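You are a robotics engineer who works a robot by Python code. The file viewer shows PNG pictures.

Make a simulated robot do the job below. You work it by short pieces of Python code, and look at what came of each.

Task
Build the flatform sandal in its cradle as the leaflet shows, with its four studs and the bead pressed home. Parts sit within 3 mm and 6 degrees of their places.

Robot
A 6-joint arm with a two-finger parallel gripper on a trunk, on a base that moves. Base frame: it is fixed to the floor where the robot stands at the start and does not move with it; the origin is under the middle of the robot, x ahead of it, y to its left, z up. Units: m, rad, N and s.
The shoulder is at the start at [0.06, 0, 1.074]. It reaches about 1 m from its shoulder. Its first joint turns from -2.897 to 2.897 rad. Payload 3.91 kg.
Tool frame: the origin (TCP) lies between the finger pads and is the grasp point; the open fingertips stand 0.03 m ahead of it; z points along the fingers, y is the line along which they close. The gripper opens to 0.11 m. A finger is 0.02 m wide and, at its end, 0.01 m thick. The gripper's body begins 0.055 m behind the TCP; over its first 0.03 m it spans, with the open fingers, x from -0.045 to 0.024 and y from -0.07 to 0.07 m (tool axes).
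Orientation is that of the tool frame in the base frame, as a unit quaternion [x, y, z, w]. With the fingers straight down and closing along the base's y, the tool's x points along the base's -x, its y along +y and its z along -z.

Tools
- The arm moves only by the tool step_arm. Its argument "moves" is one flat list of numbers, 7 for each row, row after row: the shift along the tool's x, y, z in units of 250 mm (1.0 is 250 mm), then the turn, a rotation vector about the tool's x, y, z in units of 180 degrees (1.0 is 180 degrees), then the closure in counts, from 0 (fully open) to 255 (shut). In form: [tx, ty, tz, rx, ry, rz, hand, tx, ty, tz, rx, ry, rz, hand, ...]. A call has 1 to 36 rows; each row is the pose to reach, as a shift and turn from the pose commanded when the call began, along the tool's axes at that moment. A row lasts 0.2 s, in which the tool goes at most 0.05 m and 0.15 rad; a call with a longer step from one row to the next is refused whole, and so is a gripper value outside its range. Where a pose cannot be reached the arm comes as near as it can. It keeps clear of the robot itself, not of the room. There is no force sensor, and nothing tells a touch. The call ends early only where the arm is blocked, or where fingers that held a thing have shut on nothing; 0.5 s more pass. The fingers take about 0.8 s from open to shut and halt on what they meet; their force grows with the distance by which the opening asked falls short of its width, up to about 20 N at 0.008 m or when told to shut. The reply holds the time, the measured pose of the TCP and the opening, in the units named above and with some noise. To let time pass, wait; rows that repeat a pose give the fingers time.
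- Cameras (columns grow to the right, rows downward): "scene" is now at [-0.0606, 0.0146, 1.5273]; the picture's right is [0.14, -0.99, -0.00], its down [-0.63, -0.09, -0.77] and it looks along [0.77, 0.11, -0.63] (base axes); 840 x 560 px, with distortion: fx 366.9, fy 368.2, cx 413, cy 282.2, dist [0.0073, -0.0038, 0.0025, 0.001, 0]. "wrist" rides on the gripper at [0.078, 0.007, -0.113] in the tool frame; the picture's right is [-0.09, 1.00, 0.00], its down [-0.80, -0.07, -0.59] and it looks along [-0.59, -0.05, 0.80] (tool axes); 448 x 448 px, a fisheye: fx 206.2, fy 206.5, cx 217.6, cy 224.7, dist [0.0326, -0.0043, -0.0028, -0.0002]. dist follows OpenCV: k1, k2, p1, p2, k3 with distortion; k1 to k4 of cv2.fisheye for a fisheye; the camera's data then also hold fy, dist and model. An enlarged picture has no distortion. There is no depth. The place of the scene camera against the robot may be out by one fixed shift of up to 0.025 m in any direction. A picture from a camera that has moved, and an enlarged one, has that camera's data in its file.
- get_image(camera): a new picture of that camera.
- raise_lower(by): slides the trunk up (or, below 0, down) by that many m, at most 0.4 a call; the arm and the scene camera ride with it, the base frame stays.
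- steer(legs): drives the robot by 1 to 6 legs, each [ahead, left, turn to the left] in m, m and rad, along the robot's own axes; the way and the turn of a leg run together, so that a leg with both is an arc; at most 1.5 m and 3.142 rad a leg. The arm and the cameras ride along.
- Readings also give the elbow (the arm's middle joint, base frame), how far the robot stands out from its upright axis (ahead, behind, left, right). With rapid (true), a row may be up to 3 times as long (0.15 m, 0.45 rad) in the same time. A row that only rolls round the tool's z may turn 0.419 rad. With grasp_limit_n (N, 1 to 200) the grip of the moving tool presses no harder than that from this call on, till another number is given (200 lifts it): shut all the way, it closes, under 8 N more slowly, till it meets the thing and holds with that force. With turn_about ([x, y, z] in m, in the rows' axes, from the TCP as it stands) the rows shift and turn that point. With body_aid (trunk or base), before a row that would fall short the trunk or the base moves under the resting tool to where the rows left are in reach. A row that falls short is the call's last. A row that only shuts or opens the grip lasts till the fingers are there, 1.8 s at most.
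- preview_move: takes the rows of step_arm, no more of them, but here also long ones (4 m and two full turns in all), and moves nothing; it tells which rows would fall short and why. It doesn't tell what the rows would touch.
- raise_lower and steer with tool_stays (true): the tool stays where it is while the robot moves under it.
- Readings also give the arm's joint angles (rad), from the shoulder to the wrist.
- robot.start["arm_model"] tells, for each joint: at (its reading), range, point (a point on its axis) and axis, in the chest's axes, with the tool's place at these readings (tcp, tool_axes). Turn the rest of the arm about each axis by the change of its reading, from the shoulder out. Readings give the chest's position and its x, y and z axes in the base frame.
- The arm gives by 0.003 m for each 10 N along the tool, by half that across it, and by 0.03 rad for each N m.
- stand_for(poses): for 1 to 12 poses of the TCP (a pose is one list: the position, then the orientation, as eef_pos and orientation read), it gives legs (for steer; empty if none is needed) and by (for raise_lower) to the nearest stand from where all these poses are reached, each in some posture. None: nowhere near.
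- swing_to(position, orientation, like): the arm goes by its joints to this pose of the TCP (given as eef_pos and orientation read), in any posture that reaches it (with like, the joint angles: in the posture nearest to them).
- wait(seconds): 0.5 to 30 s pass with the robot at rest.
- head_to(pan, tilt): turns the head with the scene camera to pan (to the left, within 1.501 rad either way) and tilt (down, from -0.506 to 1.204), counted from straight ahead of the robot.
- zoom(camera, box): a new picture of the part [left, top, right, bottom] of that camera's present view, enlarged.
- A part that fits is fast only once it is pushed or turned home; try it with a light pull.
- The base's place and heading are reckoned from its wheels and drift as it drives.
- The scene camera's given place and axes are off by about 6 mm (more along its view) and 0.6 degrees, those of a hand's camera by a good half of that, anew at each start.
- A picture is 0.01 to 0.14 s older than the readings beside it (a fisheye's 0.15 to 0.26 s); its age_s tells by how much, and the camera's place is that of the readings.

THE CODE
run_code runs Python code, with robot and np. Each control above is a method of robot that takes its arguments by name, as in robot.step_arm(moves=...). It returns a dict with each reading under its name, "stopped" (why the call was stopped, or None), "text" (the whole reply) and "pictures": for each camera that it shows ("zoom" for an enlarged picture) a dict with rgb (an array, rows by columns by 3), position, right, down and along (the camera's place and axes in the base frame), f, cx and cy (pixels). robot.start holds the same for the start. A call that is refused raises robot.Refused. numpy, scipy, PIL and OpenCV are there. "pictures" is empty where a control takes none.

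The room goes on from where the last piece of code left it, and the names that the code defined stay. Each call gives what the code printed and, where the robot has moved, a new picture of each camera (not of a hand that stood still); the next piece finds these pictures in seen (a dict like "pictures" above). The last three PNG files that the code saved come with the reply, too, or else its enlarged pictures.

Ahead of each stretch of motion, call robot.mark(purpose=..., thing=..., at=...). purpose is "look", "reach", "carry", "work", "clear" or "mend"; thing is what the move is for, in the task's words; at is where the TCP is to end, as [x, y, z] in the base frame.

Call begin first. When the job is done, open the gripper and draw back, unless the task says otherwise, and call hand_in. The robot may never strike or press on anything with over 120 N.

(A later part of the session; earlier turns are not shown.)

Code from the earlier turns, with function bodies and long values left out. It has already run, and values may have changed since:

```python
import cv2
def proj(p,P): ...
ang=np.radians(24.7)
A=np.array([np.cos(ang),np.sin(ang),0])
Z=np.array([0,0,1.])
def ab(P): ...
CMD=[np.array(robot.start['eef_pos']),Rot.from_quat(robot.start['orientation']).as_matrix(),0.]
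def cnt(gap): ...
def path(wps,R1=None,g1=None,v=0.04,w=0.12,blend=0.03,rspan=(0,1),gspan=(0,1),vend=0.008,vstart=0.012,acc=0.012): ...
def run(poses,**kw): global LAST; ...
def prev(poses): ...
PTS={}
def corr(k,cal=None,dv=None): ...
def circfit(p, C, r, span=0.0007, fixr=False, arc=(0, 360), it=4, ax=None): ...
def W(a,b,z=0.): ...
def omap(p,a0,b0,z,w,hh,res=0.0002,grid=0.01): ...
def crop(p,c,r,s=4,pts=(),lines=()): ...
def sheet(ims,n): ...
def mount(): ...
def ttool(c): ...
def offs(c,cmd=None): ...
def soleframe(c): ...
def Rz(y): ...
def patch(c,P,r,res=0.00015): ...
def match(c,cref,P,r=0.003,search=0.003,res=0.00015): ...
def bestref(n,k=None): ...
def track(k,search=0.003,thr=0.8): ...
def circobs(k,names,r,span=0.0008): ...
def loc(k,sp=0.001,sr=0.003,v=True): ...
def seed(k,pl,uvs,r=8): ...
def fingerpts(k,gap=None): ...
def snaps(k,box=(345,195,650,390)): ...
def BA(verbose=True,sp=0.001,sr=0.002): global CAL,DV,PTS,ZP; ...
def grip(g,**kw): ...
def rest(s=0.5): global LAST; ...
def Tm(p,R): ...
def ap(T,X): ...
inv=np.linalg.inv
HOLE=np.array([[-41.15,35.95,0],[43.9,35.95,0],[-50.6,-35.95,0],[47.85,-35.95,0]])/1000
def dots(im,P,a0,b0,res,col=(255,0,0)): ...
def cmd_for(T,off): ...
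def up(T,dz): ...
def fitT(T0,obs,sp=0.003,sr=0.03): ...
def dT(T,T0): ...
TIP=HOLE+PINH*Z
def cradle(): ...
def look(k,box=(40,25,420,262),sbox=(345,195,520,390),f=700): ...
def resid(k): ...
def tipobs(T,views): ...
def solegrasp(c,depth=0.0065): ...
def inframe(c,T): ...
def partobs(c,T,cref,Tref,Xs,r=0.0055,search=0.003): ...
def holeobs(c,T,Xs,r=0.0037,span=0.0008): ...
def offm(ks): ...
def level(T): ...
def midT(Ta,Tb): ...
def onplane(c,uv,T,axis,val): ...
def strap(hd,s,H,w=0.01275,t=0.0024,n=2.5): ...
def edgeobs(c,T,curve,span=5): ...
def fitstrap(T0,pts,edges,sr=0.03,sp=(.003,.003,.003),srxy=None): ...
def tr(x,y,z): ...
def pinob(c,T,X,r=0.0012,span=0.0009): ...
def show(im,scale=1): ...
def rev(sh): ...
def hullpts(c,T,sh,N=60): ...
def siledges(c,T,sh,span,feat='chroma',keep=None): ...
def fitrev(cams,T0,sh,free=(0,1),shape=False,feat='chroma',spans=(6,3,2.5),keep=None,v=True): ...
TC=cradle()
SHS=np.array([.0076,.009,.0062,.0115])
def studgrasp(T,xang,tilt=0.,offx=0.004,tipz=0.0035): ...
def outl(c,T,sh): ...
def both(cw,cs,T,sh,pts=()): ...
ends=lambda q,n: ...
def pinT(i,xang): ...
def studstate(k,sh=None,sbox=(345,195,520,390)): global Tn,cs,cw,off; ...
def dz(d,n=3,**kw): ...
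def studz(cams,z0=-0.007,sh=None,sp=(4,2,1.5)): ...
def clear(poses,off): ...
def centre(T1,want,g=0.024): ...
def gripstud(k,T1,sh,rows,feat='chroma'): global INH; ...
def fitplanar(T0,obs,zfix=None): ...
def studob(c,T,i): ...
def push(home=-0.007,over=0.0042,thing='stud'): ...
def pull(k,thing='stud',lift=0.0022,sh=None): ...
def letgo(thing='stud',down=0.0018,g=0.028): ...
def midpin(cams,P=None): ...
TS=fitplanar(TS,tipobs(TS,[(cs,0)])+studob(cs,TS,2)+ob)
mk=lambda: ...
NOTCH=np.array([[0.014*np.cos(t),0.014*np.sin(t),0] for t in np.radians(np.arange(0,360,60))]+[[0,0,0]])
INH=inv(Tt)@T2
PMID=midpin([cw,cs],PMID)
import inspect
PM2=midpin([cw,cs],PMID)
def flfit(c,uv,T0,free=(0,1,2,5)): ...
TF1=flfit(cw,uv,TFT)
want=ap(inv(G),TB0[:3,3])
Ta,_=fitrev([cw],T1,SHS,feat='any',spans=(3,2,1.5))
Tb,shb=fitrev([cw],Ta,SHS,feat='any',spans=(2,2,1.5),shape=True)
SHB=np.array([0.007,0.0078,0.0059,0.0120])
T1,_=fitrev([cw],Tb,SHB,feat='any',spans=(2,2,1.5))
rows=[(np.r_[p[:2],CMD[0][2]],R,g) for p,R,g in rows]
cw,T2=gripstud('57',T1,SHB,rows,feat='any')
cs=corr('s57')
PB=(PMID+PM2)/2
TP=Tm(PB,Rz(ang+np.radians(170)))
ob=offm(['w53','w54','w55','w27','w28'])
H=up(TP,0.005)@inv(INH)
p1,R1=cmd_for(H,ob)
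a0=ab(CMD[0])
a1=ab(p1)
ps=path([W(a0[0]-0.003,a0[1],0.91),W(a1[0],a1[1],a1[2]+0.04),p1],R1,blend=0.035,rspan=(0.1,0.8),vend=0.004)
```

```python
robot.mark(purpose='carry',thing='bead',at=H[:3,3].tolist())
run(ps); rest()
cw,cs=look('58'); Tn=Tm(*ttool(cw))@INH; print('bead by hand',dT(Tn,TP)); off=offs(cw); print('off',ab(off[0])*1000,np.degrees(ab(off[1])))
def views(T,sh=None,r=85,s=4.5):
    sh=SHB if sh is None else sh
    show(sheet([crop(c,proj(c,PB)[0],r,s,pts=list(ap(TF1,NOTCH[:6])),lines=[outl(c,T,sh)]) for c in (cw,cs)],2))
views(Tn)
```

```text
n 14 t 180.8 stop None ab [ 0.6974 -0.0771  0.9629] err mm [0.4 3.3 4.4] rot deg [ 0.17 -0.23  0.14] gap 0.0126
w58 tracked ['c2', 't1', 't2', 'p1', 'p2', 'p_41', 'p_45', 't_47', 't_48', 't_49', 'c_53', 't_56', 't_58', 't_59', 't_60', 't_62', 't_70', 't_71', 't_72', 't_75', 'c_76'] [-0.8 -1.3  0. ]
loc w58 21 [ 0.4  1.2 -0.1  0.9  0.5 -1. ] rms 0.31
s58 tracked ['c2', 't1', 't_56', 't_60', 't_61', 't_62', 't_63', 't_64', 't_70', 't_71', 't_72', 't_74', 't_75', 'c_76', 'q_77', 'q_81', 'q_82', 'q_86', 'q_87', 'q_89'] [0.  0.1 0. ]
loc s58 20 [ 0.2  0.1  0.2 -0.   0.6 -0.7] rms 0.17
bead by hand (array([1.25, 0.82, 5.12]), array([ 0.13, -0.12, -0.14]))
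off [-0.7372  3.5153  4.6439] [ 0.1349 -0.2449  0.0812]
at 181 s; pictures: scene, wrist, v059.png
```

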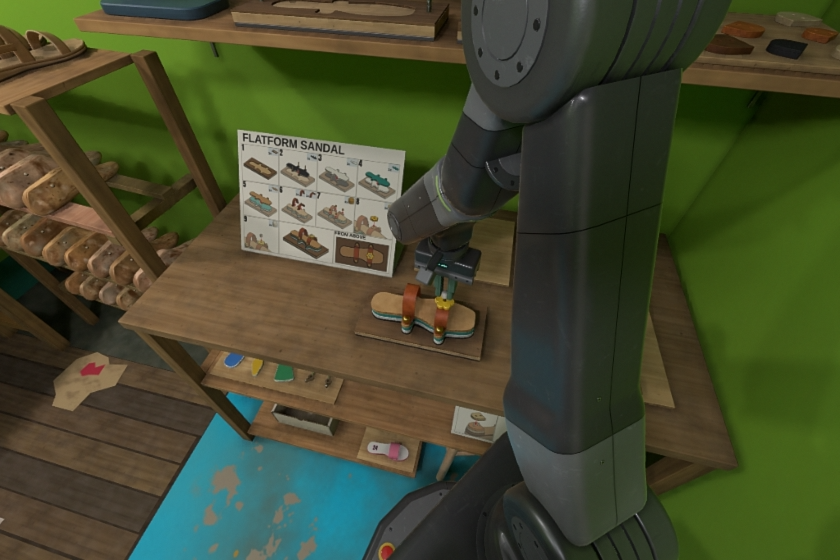

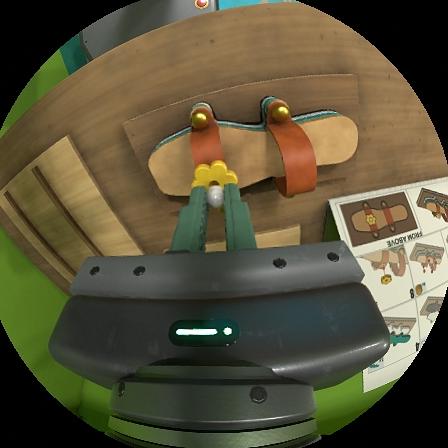

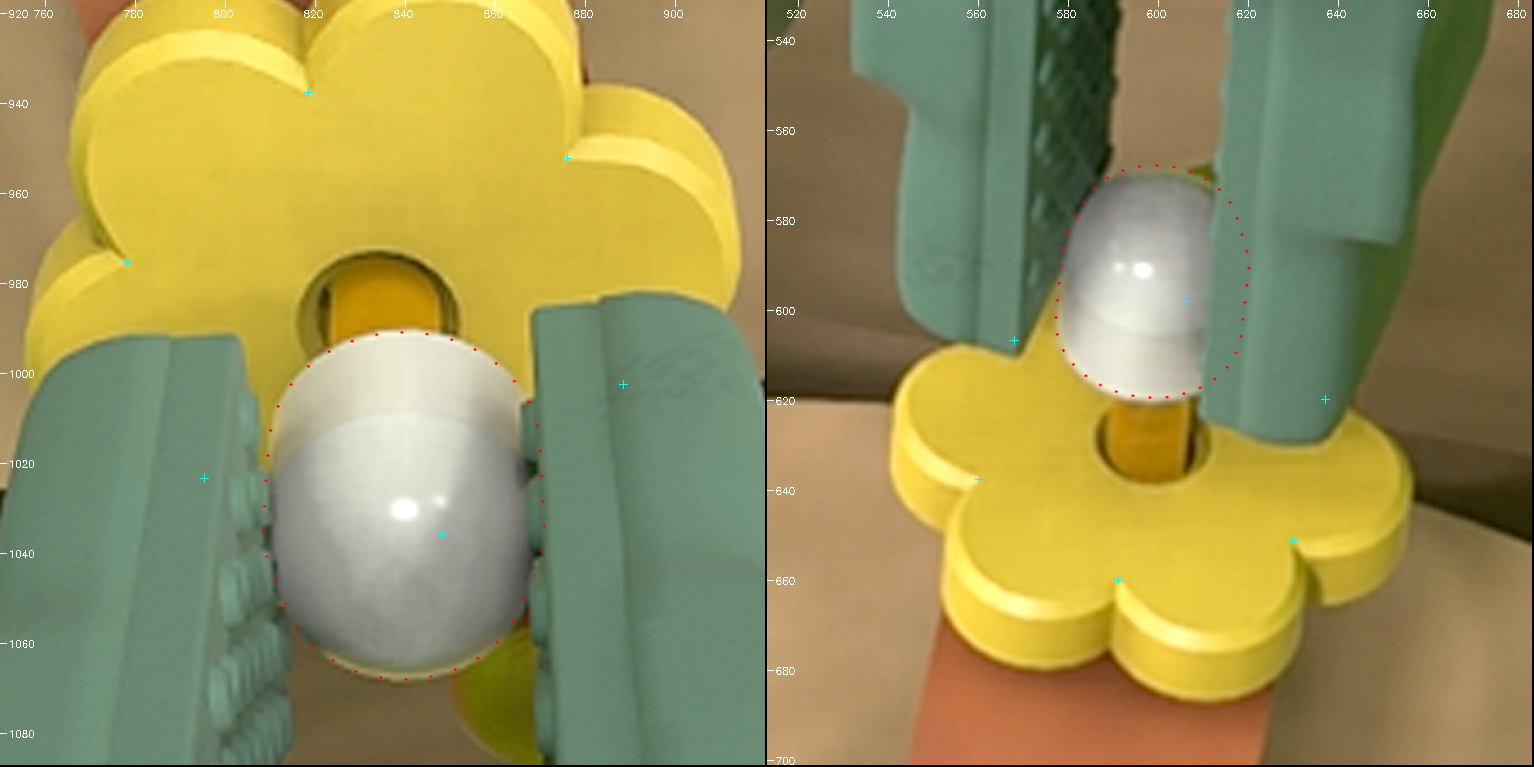

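```python
off=(0.75*off[0]+0.25*ob[0],0.75*off[1]+0.25*ob[1])
push(home=-0.007,over=0.0042,thing='bead')
cw,cs=look('59'); Tn=Tm(*ttool(cw))@INH; print('bead by hand',dT(Tn,TP)); off=offs(cw); print('off',ab(off[0])*1000,np.degrees(ab(off[1])))
Tz=studz([cw,cs],-0.007,SHB)
views(Tn)
```

```text
n 8 t 183.2 stop None ab [ 0.6949 -0.0784  0.9501] err mm [-1.2  2.5  7.5] rot deg [ 0.31 -0.38  0.03] gap 0.0128
w59 tracked ['c2', 't1', 'p1', 'p2', 'p_41', 'p_45', 't_47', 't_48', 't_49', 't_56', 't_58', 't_59', 't_60', 't_62', 't_71', 't_72', 't_75', 'c_76'] [-0.4 -1.1  0. ]
loc w59 18 [ 0.6  1.  -0.5  0.4  1.6  0.3] rms 0.31
s59 tracked ['c2', 't1', 't_56', 't_60', 't_61', 't_62', 't_63', 't_64', 't_70', 't_71', 't_72', 't_74', 't_75', 'c_76', 'q_77', 'q_86', 'q_87', 'q_89'] [0.2 0.1 0. ]
loc s59 18 [ 0.3  0.2  0.5 -0.2  0.9 -0.7] rms 0.21
bead by hand (array([-0.2 , -0.18, -7.5 ]), array([ 0.15, -0.31, -0.11]))
off [-1.4182  3.0648  7.8882] [ 0.2518 -0.5296  0.0068]
[ 0.697  -0.078   0.9167] [ 7.   7.8  5.9 12. ] med 0.52
stud z -6.83
at 184 s; pictures: scene, wrist, v060.png
```

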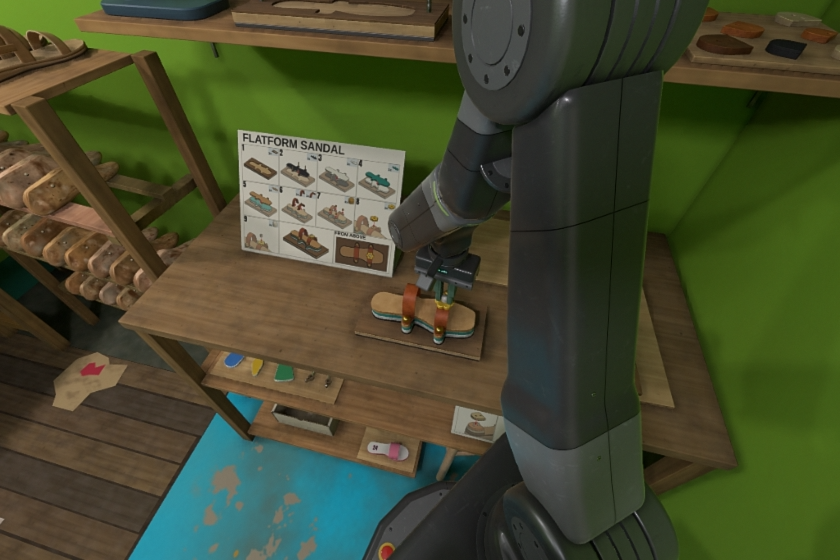

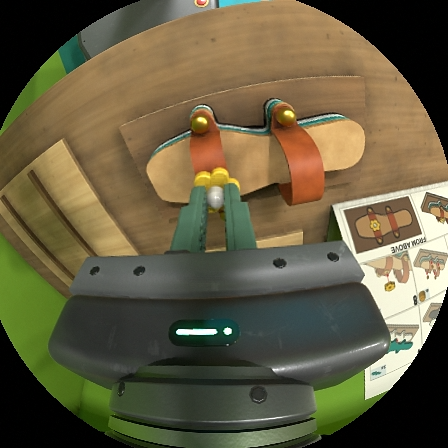

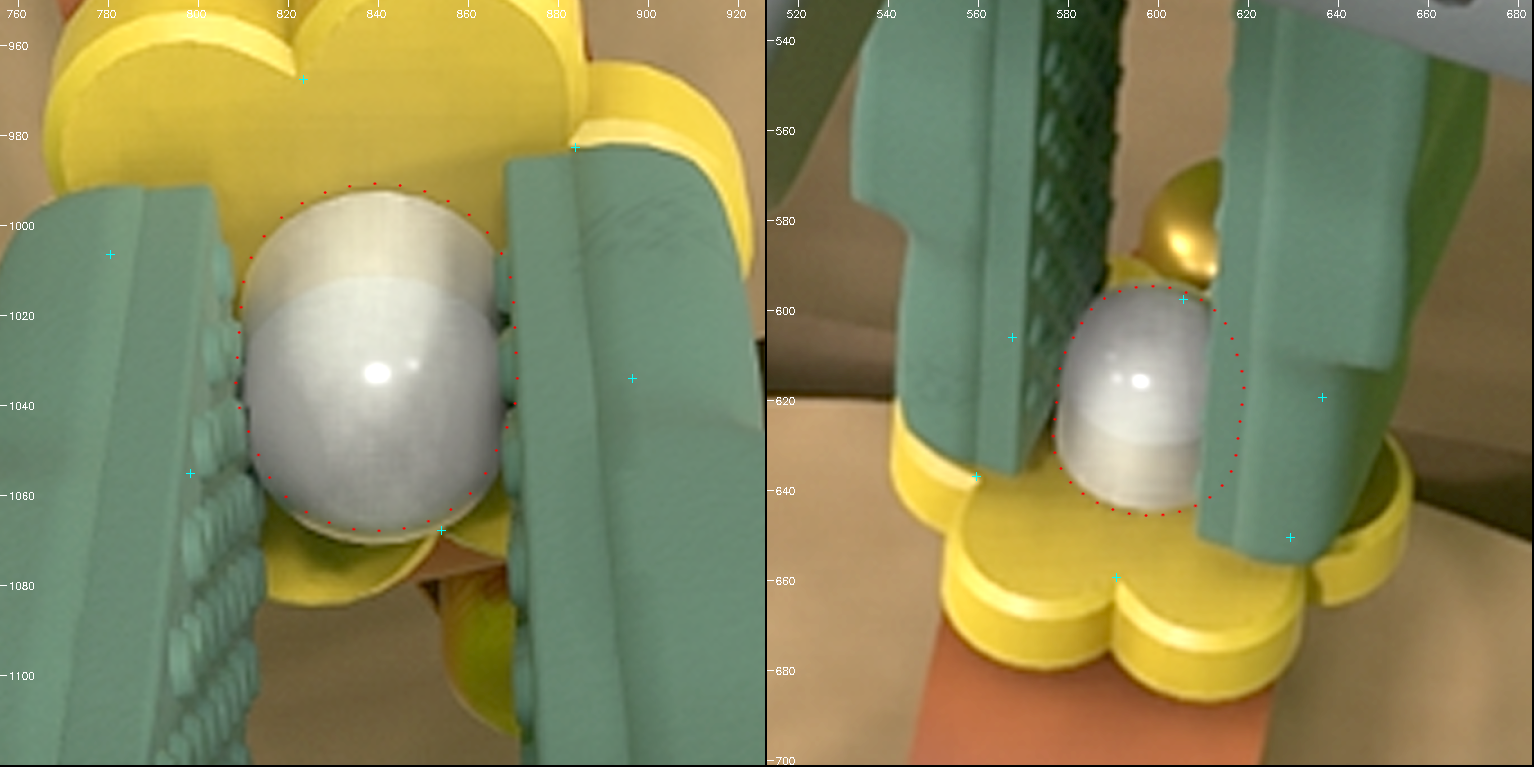

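```python
pull('60','bead',sh=SHB)
Tz=studz([cw,cs],-0.0055,SHB)
views(Tz)
```

```text
n 2 t 184.2 stop None ab [ 0.695  -0.078   0.9501] err mm [-1.2  2.8  3.9] rot deg [ 0.3  -0.27  0.15] gap 0.0128
n 2 t 185.2 stop None ab [ 0.6947 -0.0781  0.9513] err mm [-1.4  2.8  2.9] rot deg [ 0.09 -0.41  0.03] gap 0.0132
w60 tracked ['c2', 't1', 'p1', 'p2', 'p_41', 'p_45', 't_47', 't_48', 't_49', 't_56', 't_58', 't_59', 't_60', 't_62', 't_71', 't_72', 't_75', 'c_76'] [-1.  -1.5  0. ]
loc w60 18 [0.3 1.7 0.7 0.6 1.  1.2] rms 0.30
s60 tracked ['c2', 't1', 't_56', 't_60', 't_61', 't_62', 't_63', 't_64', 't_70', 't_71', 't_72', 't_74', 't_75', 'c_76', 'q_77', 'q_86', 'q_87', 'q_89'] [0.  0.1 0. ]
loc s60 18 [ 0.4  0.2  0.4 -0.2  0.8 -0.6] rms 0.23
stud by hand (array([-0.9 ,  0.2 , -6.54]), array([-0.11, -0.1 , -0.12]))
off [-1.9883  3.598   3.0643] [-0.0074 -0.3123 -0.0015]
[ 0.697  -0.078   0.9165] [ 7.   7.8  5.9 12. ] med 0.65
stud z -6.99
at 186 s; pictures: scene, wrist, v061.png, v062.png
```

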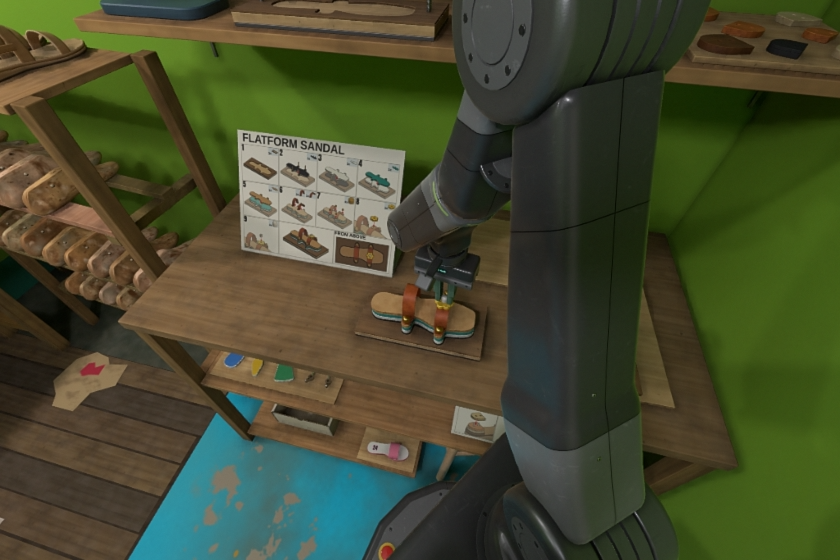

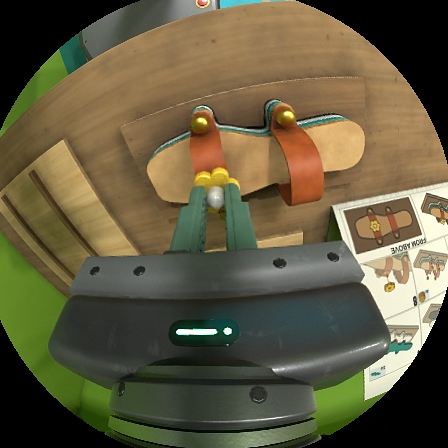

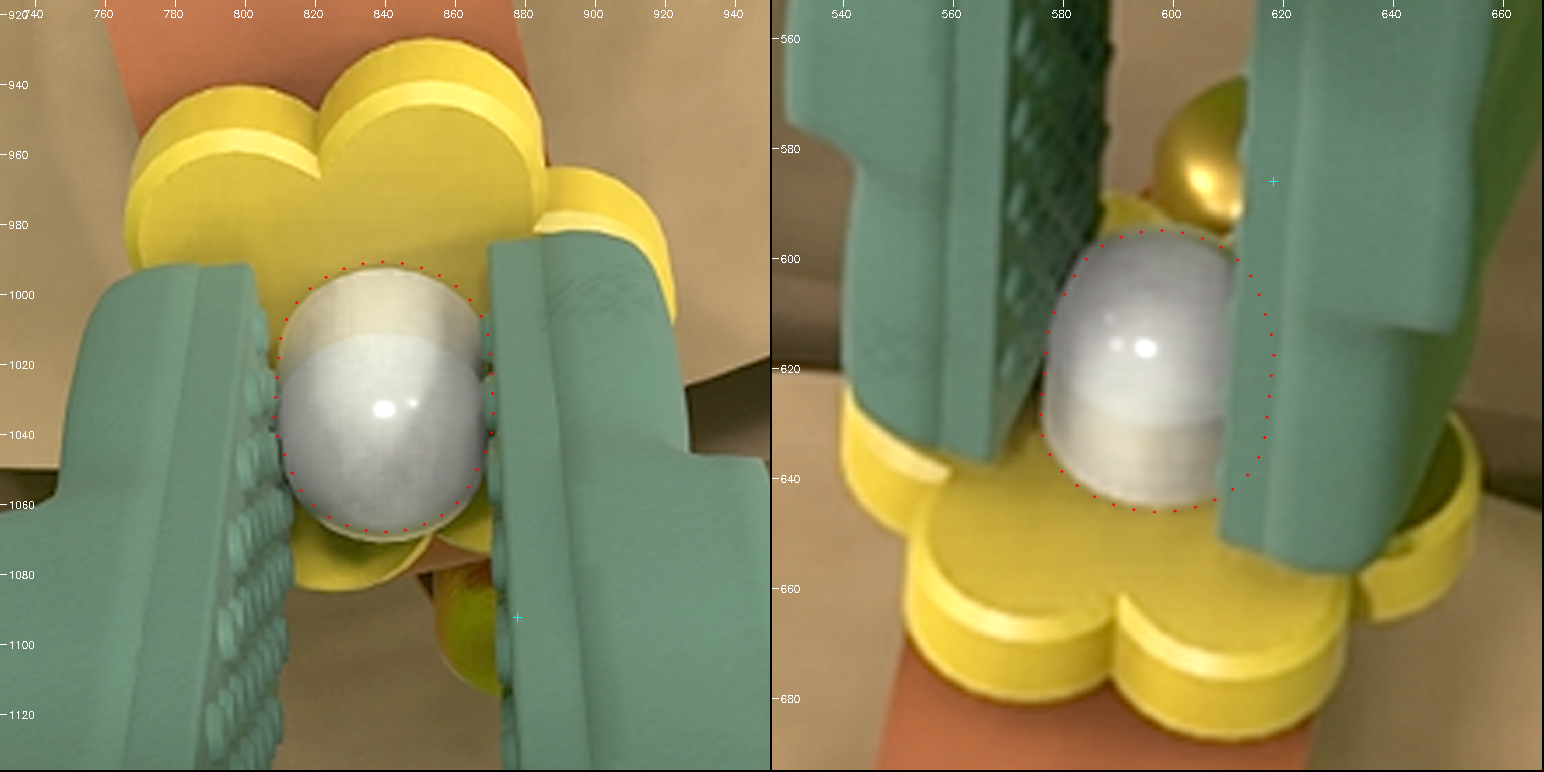

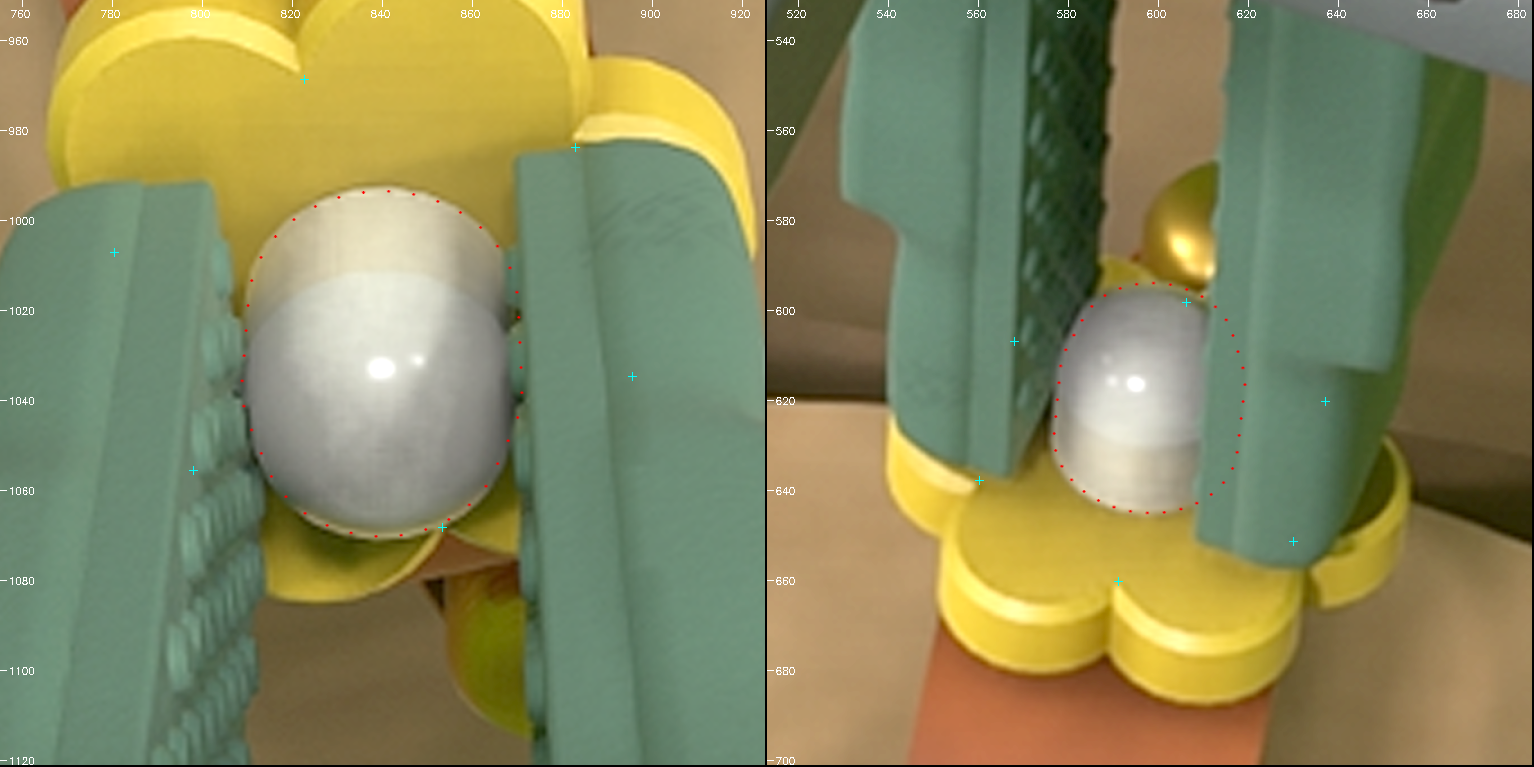

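```python
robot.mark(purpose='work',thing='bead',at=(ttool(cw)[0]+0.0015*Z).tolist())
dz(0.0015,2); rest()
cw,cs=look('61'); Tn=Tm(*ttool(cw))@INH; print('bead by hand',dT(Tn,TP)); off=offs(cw); print('off',ab(off[0])*1000,np.degrees(ab(off[1])))
views(Tn)
show(sheet([crop(corr(k),(840,1010),90,2.8) for k in ('w59','w60','w61')]+[crop(corr(k),(590,700),(90,130),2.8) for k in ('s59','s60','s61')],3))
```

```text
n 2 t 186.3 stop None ab [ 0.6944 -0.0791  0.9521] err mm [-1.8  1.8  2.2] rot deg [-0.04 -0.31  0.02] gap 0.0132
w61 tracked ['c2', 't1', 'p1', 'p2', 'p_41', 'p_45', 't_47', 't_48', 't_49', 't_56', 't_58', 't_59', 't_60', 't_62', 't_71', 't_72', 't_75', 'c_76'] [-1.   0.6  0. ]
loc w61 18 [ 1.5 -0.4 -0.9  0.2  0.   0.9] rms 0.18
s61 tracked ['c2', 't1', 't_56', 't_60', 't_61', 't_62', 't_63', 't_64', 't_70', 't_71', 't_72', 't_74', 't_75', 'c_76', 'q_77', 'q_86', 'q_87', 'q_89'] [-0.   0.1  0. ]
loc s61 18 [ 0.3  0.3  0.2 -0.1  0.6 -0.8] rms 0.19
bead by hand (array([-1.05, -0.32, -5.87]), array([-0.06, -0.08, -0.12]))
off [-2.1255  3.0496  2.2355] [ 0.0374 -0.2921 -0.0046]
at 187 s; pictures: scene, wrist, v063.png, v064.png
```

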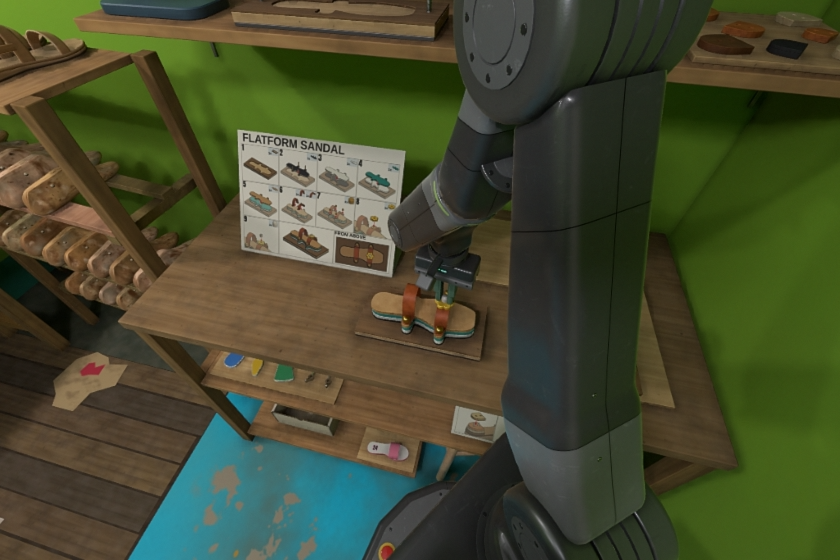

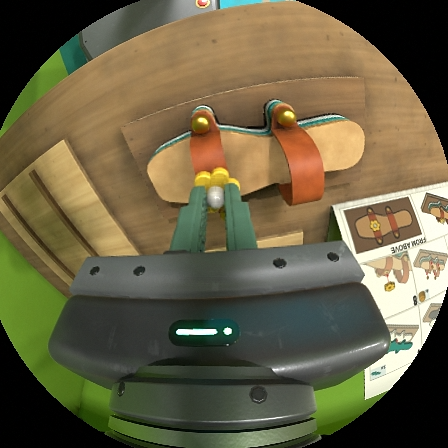

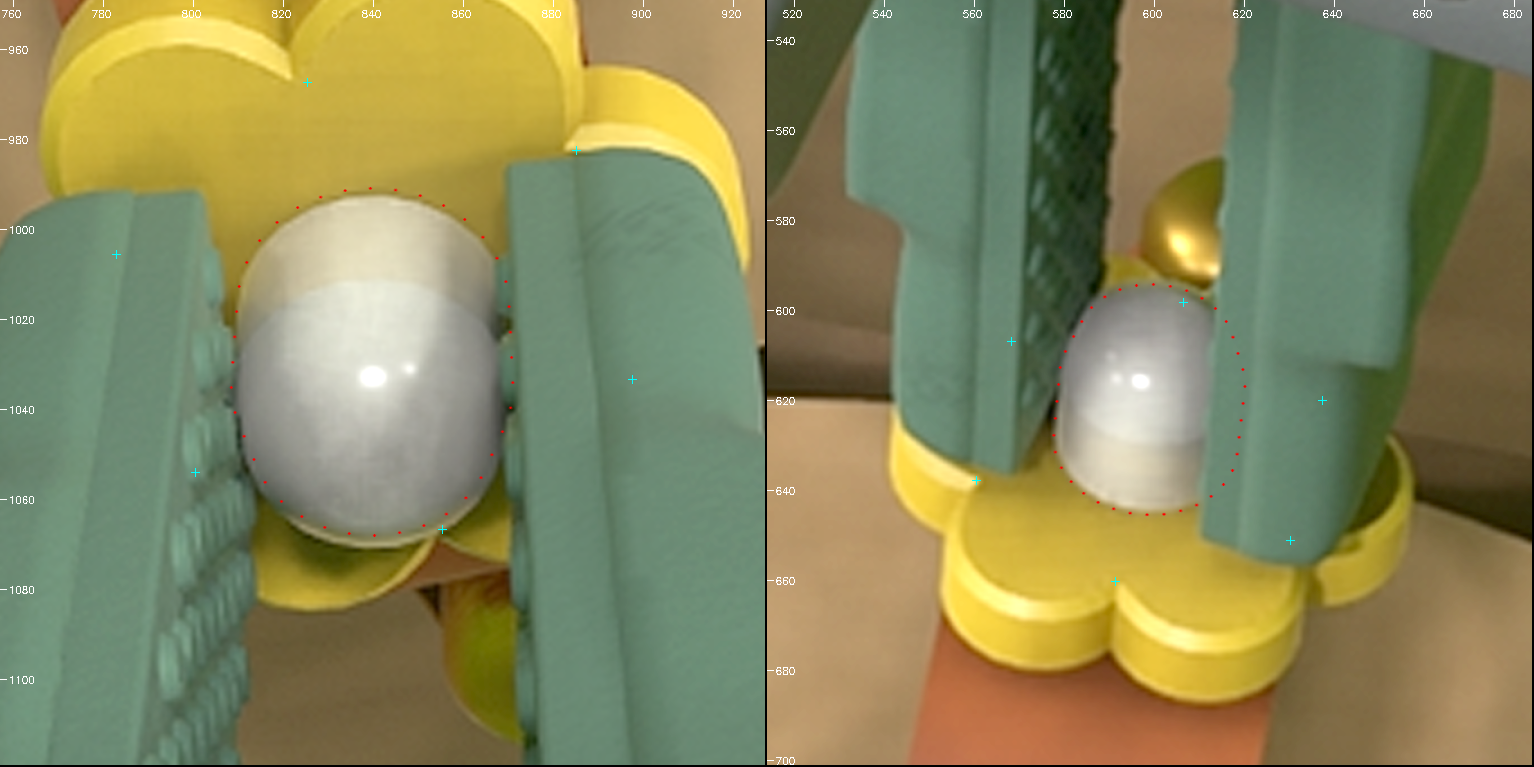

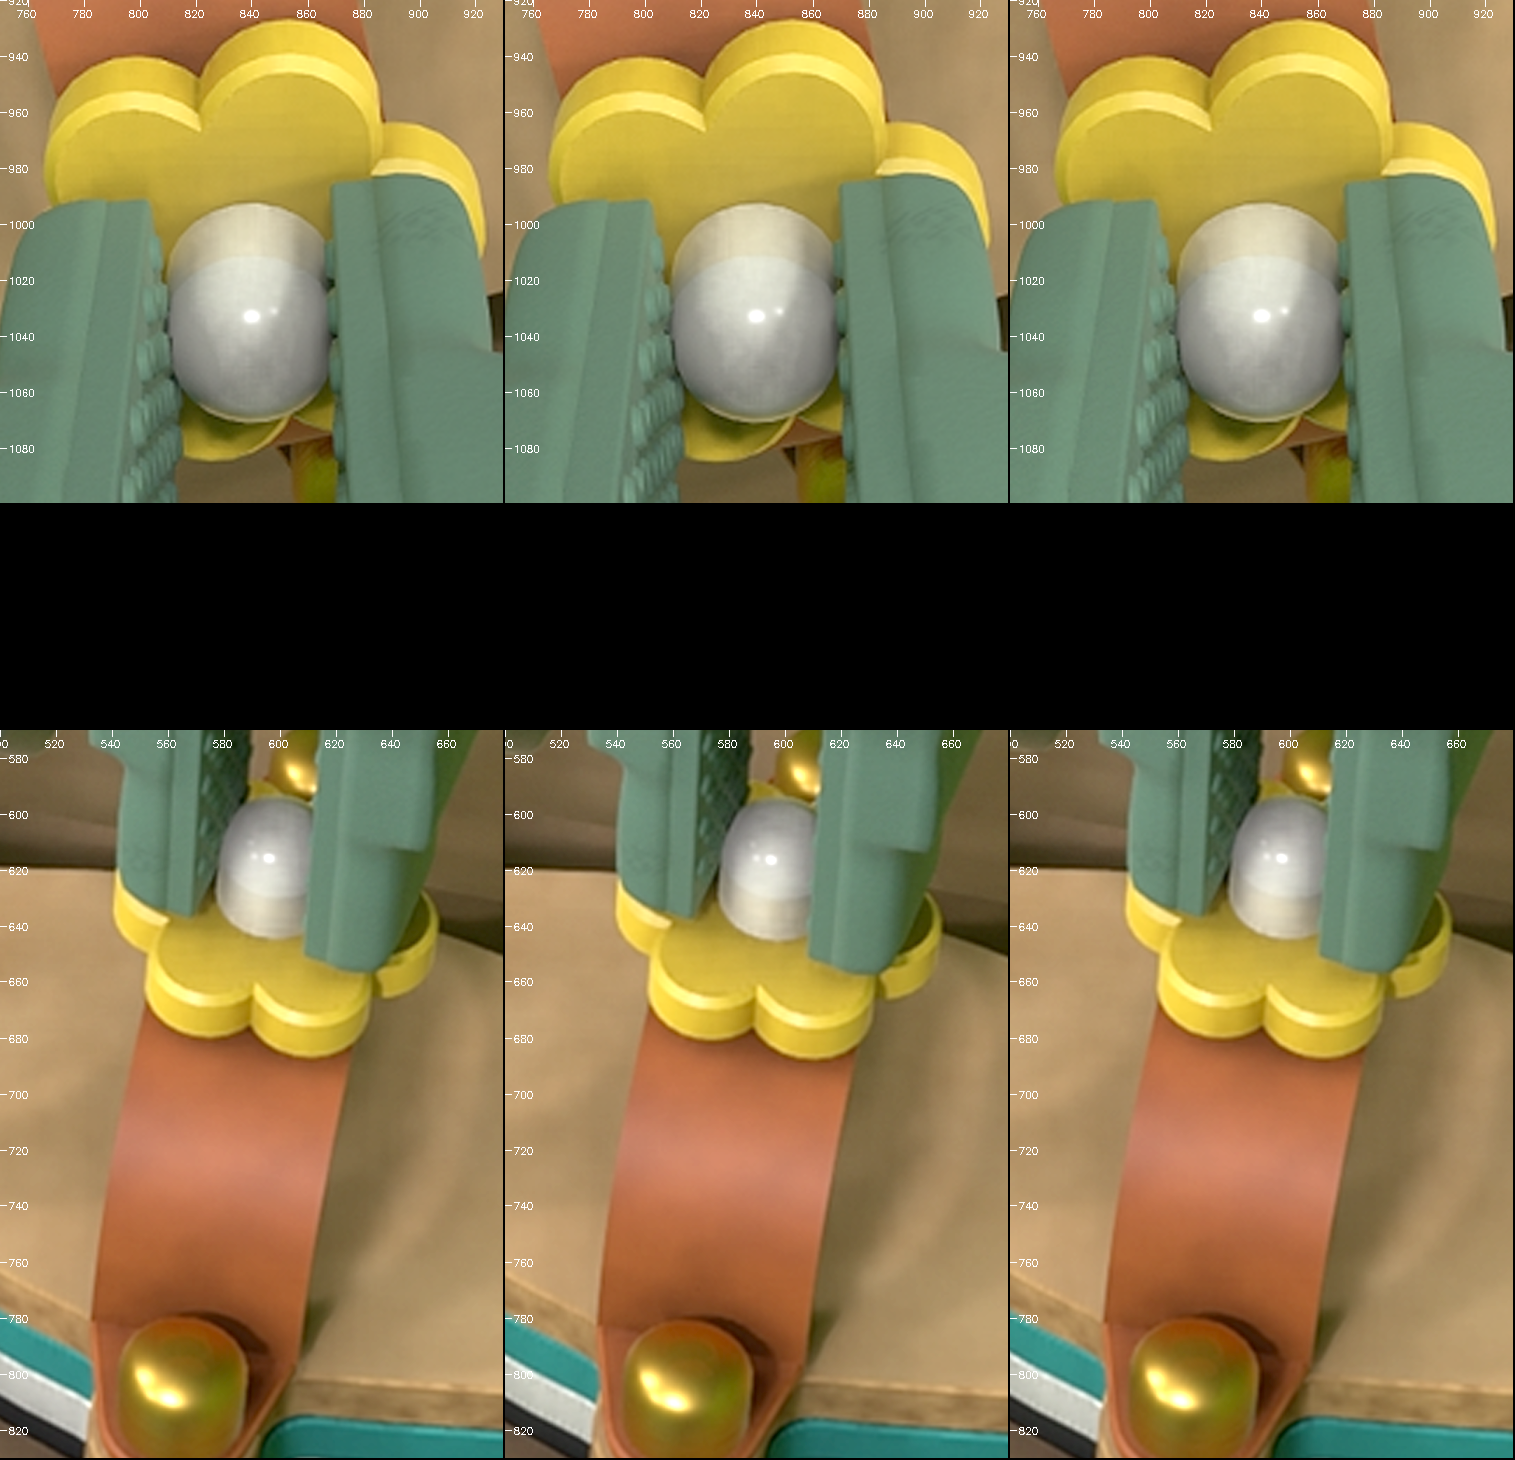

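```python
def shf(k0,k1,c,r=14):
    a=cv2.cvtColor(corr(k0)['rgb'],cv2.COLOR_RGB2GRAY).astype(np.float32); b=cv2.cvtColor(corr(k1)['rgb'],cv2.COLOR_RGB2GRAY).astype(np.float32)
    u,v=int(c[0]),int(c[1]); t=a[v-r:v+r,u-r:u+r]; m=12; s=b[v-r-m:v+r+m,u-r-m:u+r+m]
    mm=cv2.matchTemplate(s,t,cv2.TM_CCOEFF_NORMED); j=np.unravel_index(mm.argmax(),mm.shape); M=np.array([[1,0,j[1]],[0,1,j[0]]],np.float32)
    try: cc,M=cv2.findTransformECC(t,s,M,cv2.MOTION_TRANSLATION,(3,60,1e-6),None,3)
    except Exception: cc=0
    return np.round(M[:,2]-m,2),round(cc,3)
print(HOLE, TIP)
pts={'bead':PB+0.003*Z,'flower':ap(TF1,NOTCH[np.argmin([ab(x)[0] for x in ap(TF1,NOTCH)])])}
for i in range(4): pts['stud%d'%i]=ap(TS,np.r_[HOLE[i][:2],TIP[2] if np.ndim(TIP)==1 else TIP[0][2]])
for n in ['c2','t1','c_76']: pts[n]=PTS[n]
for cam in 'ws':
    for n,P in pts.items():
        c=proj(corr(cam+'59'),P)[0]
        try: print(cam,n,np.round(ab(P),3),np.round(c),shf(cam+'59',cam+'60',c,20),shf(cam+'59',cam+'61',c,20))
        except Exception as e: print(cam,n,'x')
```

```text
[[-0.0411  0.036   0.    ]
 [ 0.0439  0.036   0.    ]
 [-0.0506 -0.036   0.    ]
 [ 0.0479 -0.036   0.    ]] [[-0.0411  0.036   0.0376]
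 [ 0.0439  0.036   0.0376]
 [-0.0506 -0.036   0.0376]
 [ 0.0479 -0.036   0.0376]]
w bead [ 0.697 -0.078  0.926] [ 841. 1043.] (array([0.21, 0.08], dtype=float32), 0.999) (array([ 0.25, -0.02], dtype=float32), 0.999)
w flower [ 0.684 -0.078  0.916] [823. 968.] (array([-0.24,  0.1 ], dtype=float32), 0.997) (array([ 0.2 , -0.06], dtype=float32), 0.993)
w stud0 [ 0.658 -0.006  0.882] [1111.  712.] (array([-0.87,  2.67], dtype=float32), 0.999) (array([0.91, 2.17], dtype=float32), 0.999)
w stud1 [ 0.743 -0.008  0.882] [1114. 1033.] (array([-2.08,  1.2 ], dtype=float32), 0.999) (array([ 0.75, -0.19], dtype=float32), 1.0)
w stud2 [ 0.648 -0.078  0.882] [782. 756.] (array([0.56, 2.74], dtype=float32), 1.0) (array([2.79, 1.81], dtype=float32), 1.0)
w stud3 [ 0.746 -0.08   0.882] [ 878. 1092.] (array([1.46, 0.47], dtype=float32), 0.993) (array([1.5 , 0.23], dtype=float32), 0.996)
w c2 [ 0.646 -0.162  0.841] [512. 799.] (array([3.77, 1.94], dtype=float32), 0.993) (array([6.51, 1.66], dtype=float32), 0.992)
w t1 [ 0.573 -0.047  0.82 ] [826. 282.] (array([1.44, 8.63], dtype=float32), 0.996) (array([3.49, 9.86], dtype=float32), 0.994)
w c_76 [ 0.669 -0.157  0.84 ] [571. 871.] (array([2.89, 1.44], dtype=float32), 0.994) (array([4.9 , 0.69], dtype=float32), 0.99)
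s bead [ 0.697 -0.078  0.926] [598. 610.] (array([-1.01,  0.37], dtype=float32), 0.997) (array([ 0.92, -0.03], dtype=float32), 0.997)
s flower [ 0.684 -0.078  0.916] [590. 659.] (array([-0.64,  0.79], dtype=float32), 0.994) (array([1.06, 0.2 ], dtype=float32), 0.994)
s stud0 [ 0.658 -0.006  0.882] [369. 738.] (array([-0.21,  1.08], dtype=float32), 1.0) (array([0.16, 0.58], dtype=float32), 1.0)
s stud1 [ 0.743 -0.008  0.882] [426. 557.] (array([-0.47,  0.97], dtype=float32), 0.994) (array([ 0.24, -1.39], dtype=float32), 0.997)
s stud2 [ 0.648 -0.078  0.882] [566. 801.] (array([0.  , 1.21], dtype=float32), 1.0) (array([0.45, 0.49], dtype=float32), 1.0)
s stud3 [ 0.746 -0.08   0.882] [618. 585.] (array([-0.05,  0.42], dtype=float32), 0.987) (array([1.14, 0.04], dtype=float32), 0.995)
s c2 [ 0.646 -0.162  0.841] [796. 918.] (array([0.12, 1.06], dtype=float32), 0.981) (array([0.39, 1.05], dtype=float32), 0.977)
s t1 [ 0.573 -0.047  0.82 ] [ 427. 1064.] (array([0.22, 1.27], dtype=float32), 0.995) (array([0.56, 1.32], dtype=float32), 0.996)
s c_76 [ 0.669 -0.157  0.84 ] [787. 860.] (array([0.53, 1.16], dtype=float32), 0.994) (array([0.99, 1.2 ], dtype=float32), 0.993)
at 187 s; pictures: none, as the robot has not moved
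```

```python
print('sandal vs cradle before',dT(TS,TC))
p=CMD[0]-0.0036*Z+0.0005*A
robot.mark(purpose='clear',thing='bead',at=(ttool(cw)[0]-0.0012*Z).tolist())
run([((CMD[0]+p)/2,CMD[1],CMD[2]),(p,CMD[1],CMD[2]),(p,CMD[1],cnt(0.03))]); 
a0=ab(CMD[0]); print(a0)
for tgt in [(0.66,-0.20,1.08),(0.68,-0.22,1.07),(0.70,-0.2,1.08)]:
    ps=path([W(a0[0],a0[1],a0[2]+0.07),W(*tgt)],None,0.,blend=0.04,gspan=(0.2,0.9)); print(len(ps)); clear(ps,ob); prev(ps)
```

```text
sandal vs cradle before (array([-0.04,  0.01,  0.04]), array([ 0.  ,  0.  , -0.08]))
n 3 t 187.9 stop None ab [ 0.6959 -0.0792  0.9497] err mm [-0.8  1.7  3.4] rot deg [-0.04 -0.31  0.02] gap 0.0302
[ 0.6966 -0.0809  0.9463]
7
least room (np.float64(0.181), 12, np.float64(0.0), np.float64(1.8), np.float64(0.73)) max ik err 0.0 min elbow 1.78 min j5 0.73
every row is in reach
8
least room (np.float64(0.18), 12, np.float64(0.0), np.float64(1.81), np.float64(0.73)) max ik err 0.0 min elbow 1.78 min j5 0.73
every row is in reach
7
least room (np.float64(0.18), 12, np.float64(0.0), np.float64(1.8), np.float64(0.73)) max ik err 0.0 min elbow 1.77 min j5 0.73
every row is in reach
at 188 s; pictures: scene, wrist
```

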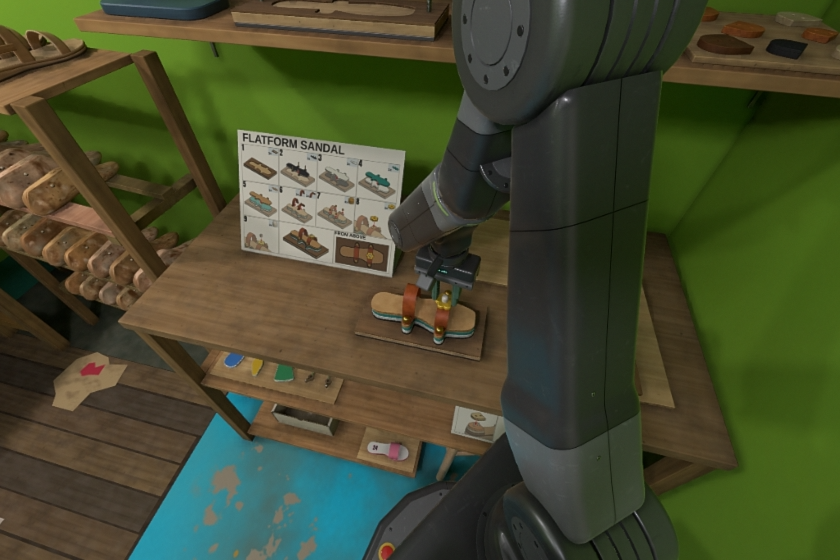

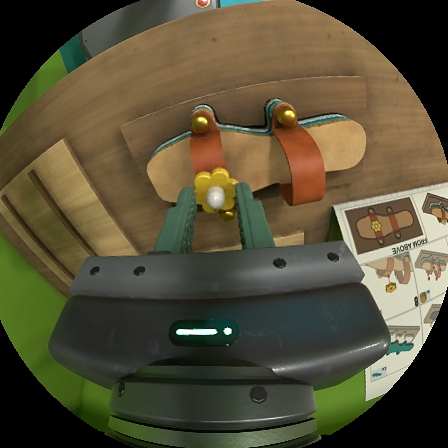

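```python
rest(); cw,cs=look('62')
Tz=studz([cw,cs],-0.007,SHB); Tz3,_=fitrev([cw,cs],Tz,SHB,free=(0,1,2),feat='any',spans=(2,1.5)); print(dT(Tz3,TP))
views(Tz)
for n,P in pts.items():
    c=proj(corr('s57'),P)[0]
    if n!='bead': print(n,shf('s57','s62',c,16))
show(omap(cs,0.697,-0.04,0.871,0.30,0.16,0.0002,0))
```

```text
w62 tracked ['c2', 't1', 'p1', 'p2', 'p_41', 'p_45', 't_47', 't_48', 't_49', 't_56', 't_58', 't_59', 't_60', 't_62', 't_71', 't_72', 't_75', 'c_76'] [-0.7  1.2  0. ]
loc w62 18 [ 0.7 -0.6  0.3 -0.6 -1.1  0.1] rms 0.29
s62 tracked ['c2', 't1', 't_56', 't_60', 't_61', 't_62', 't_63', 't_64', 't_70', 't_71', 't_72', 't_74', 't_75', 'c_76', 'q_77', 'q_86', 'q_87', 'q_89'] [0.  0.1 0. ]
loc s62 18 [ 0.3  0.2  0.2 -0.   0.7 -0.8] rms 0.17
[ 0.697  -0.078   0.9168] [ 7.   7.8  5.9 12. ] med 0.77
stud z -6.73
[ 0.697  -0.0788  0.9169] [ 7.   7.8  5.9 12. ] med 0.23
(array([ 0.04, -0.75, -6.6 ]), array([0., 0., 0.]))
flower (array([ 3.3 , -0.68], dtype=float32), 0.838)
stud0 (array([ 2.21, -2.05], dtype=float32), 0.999)
stud1 (array([-0.61,  5.4 ], dtype=float32), 0.94)
stud2 (array([ 1.98, -2.26], dtype=float32), 0.999)
stud3 (array([ 1.67, -1.52], dtype=float32), 0.677)
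c2 (array([ 0.64, -2.18], dtype=float32), 0.986)
t1 (array([ 1.3 , -2.66], dtype=float32), 0.996)
c_76 (array([ 0.36, -2.13], dtype=float32), 0.992)
at 188 s; pictures: scene, wrist, v065.png, v066.png
```

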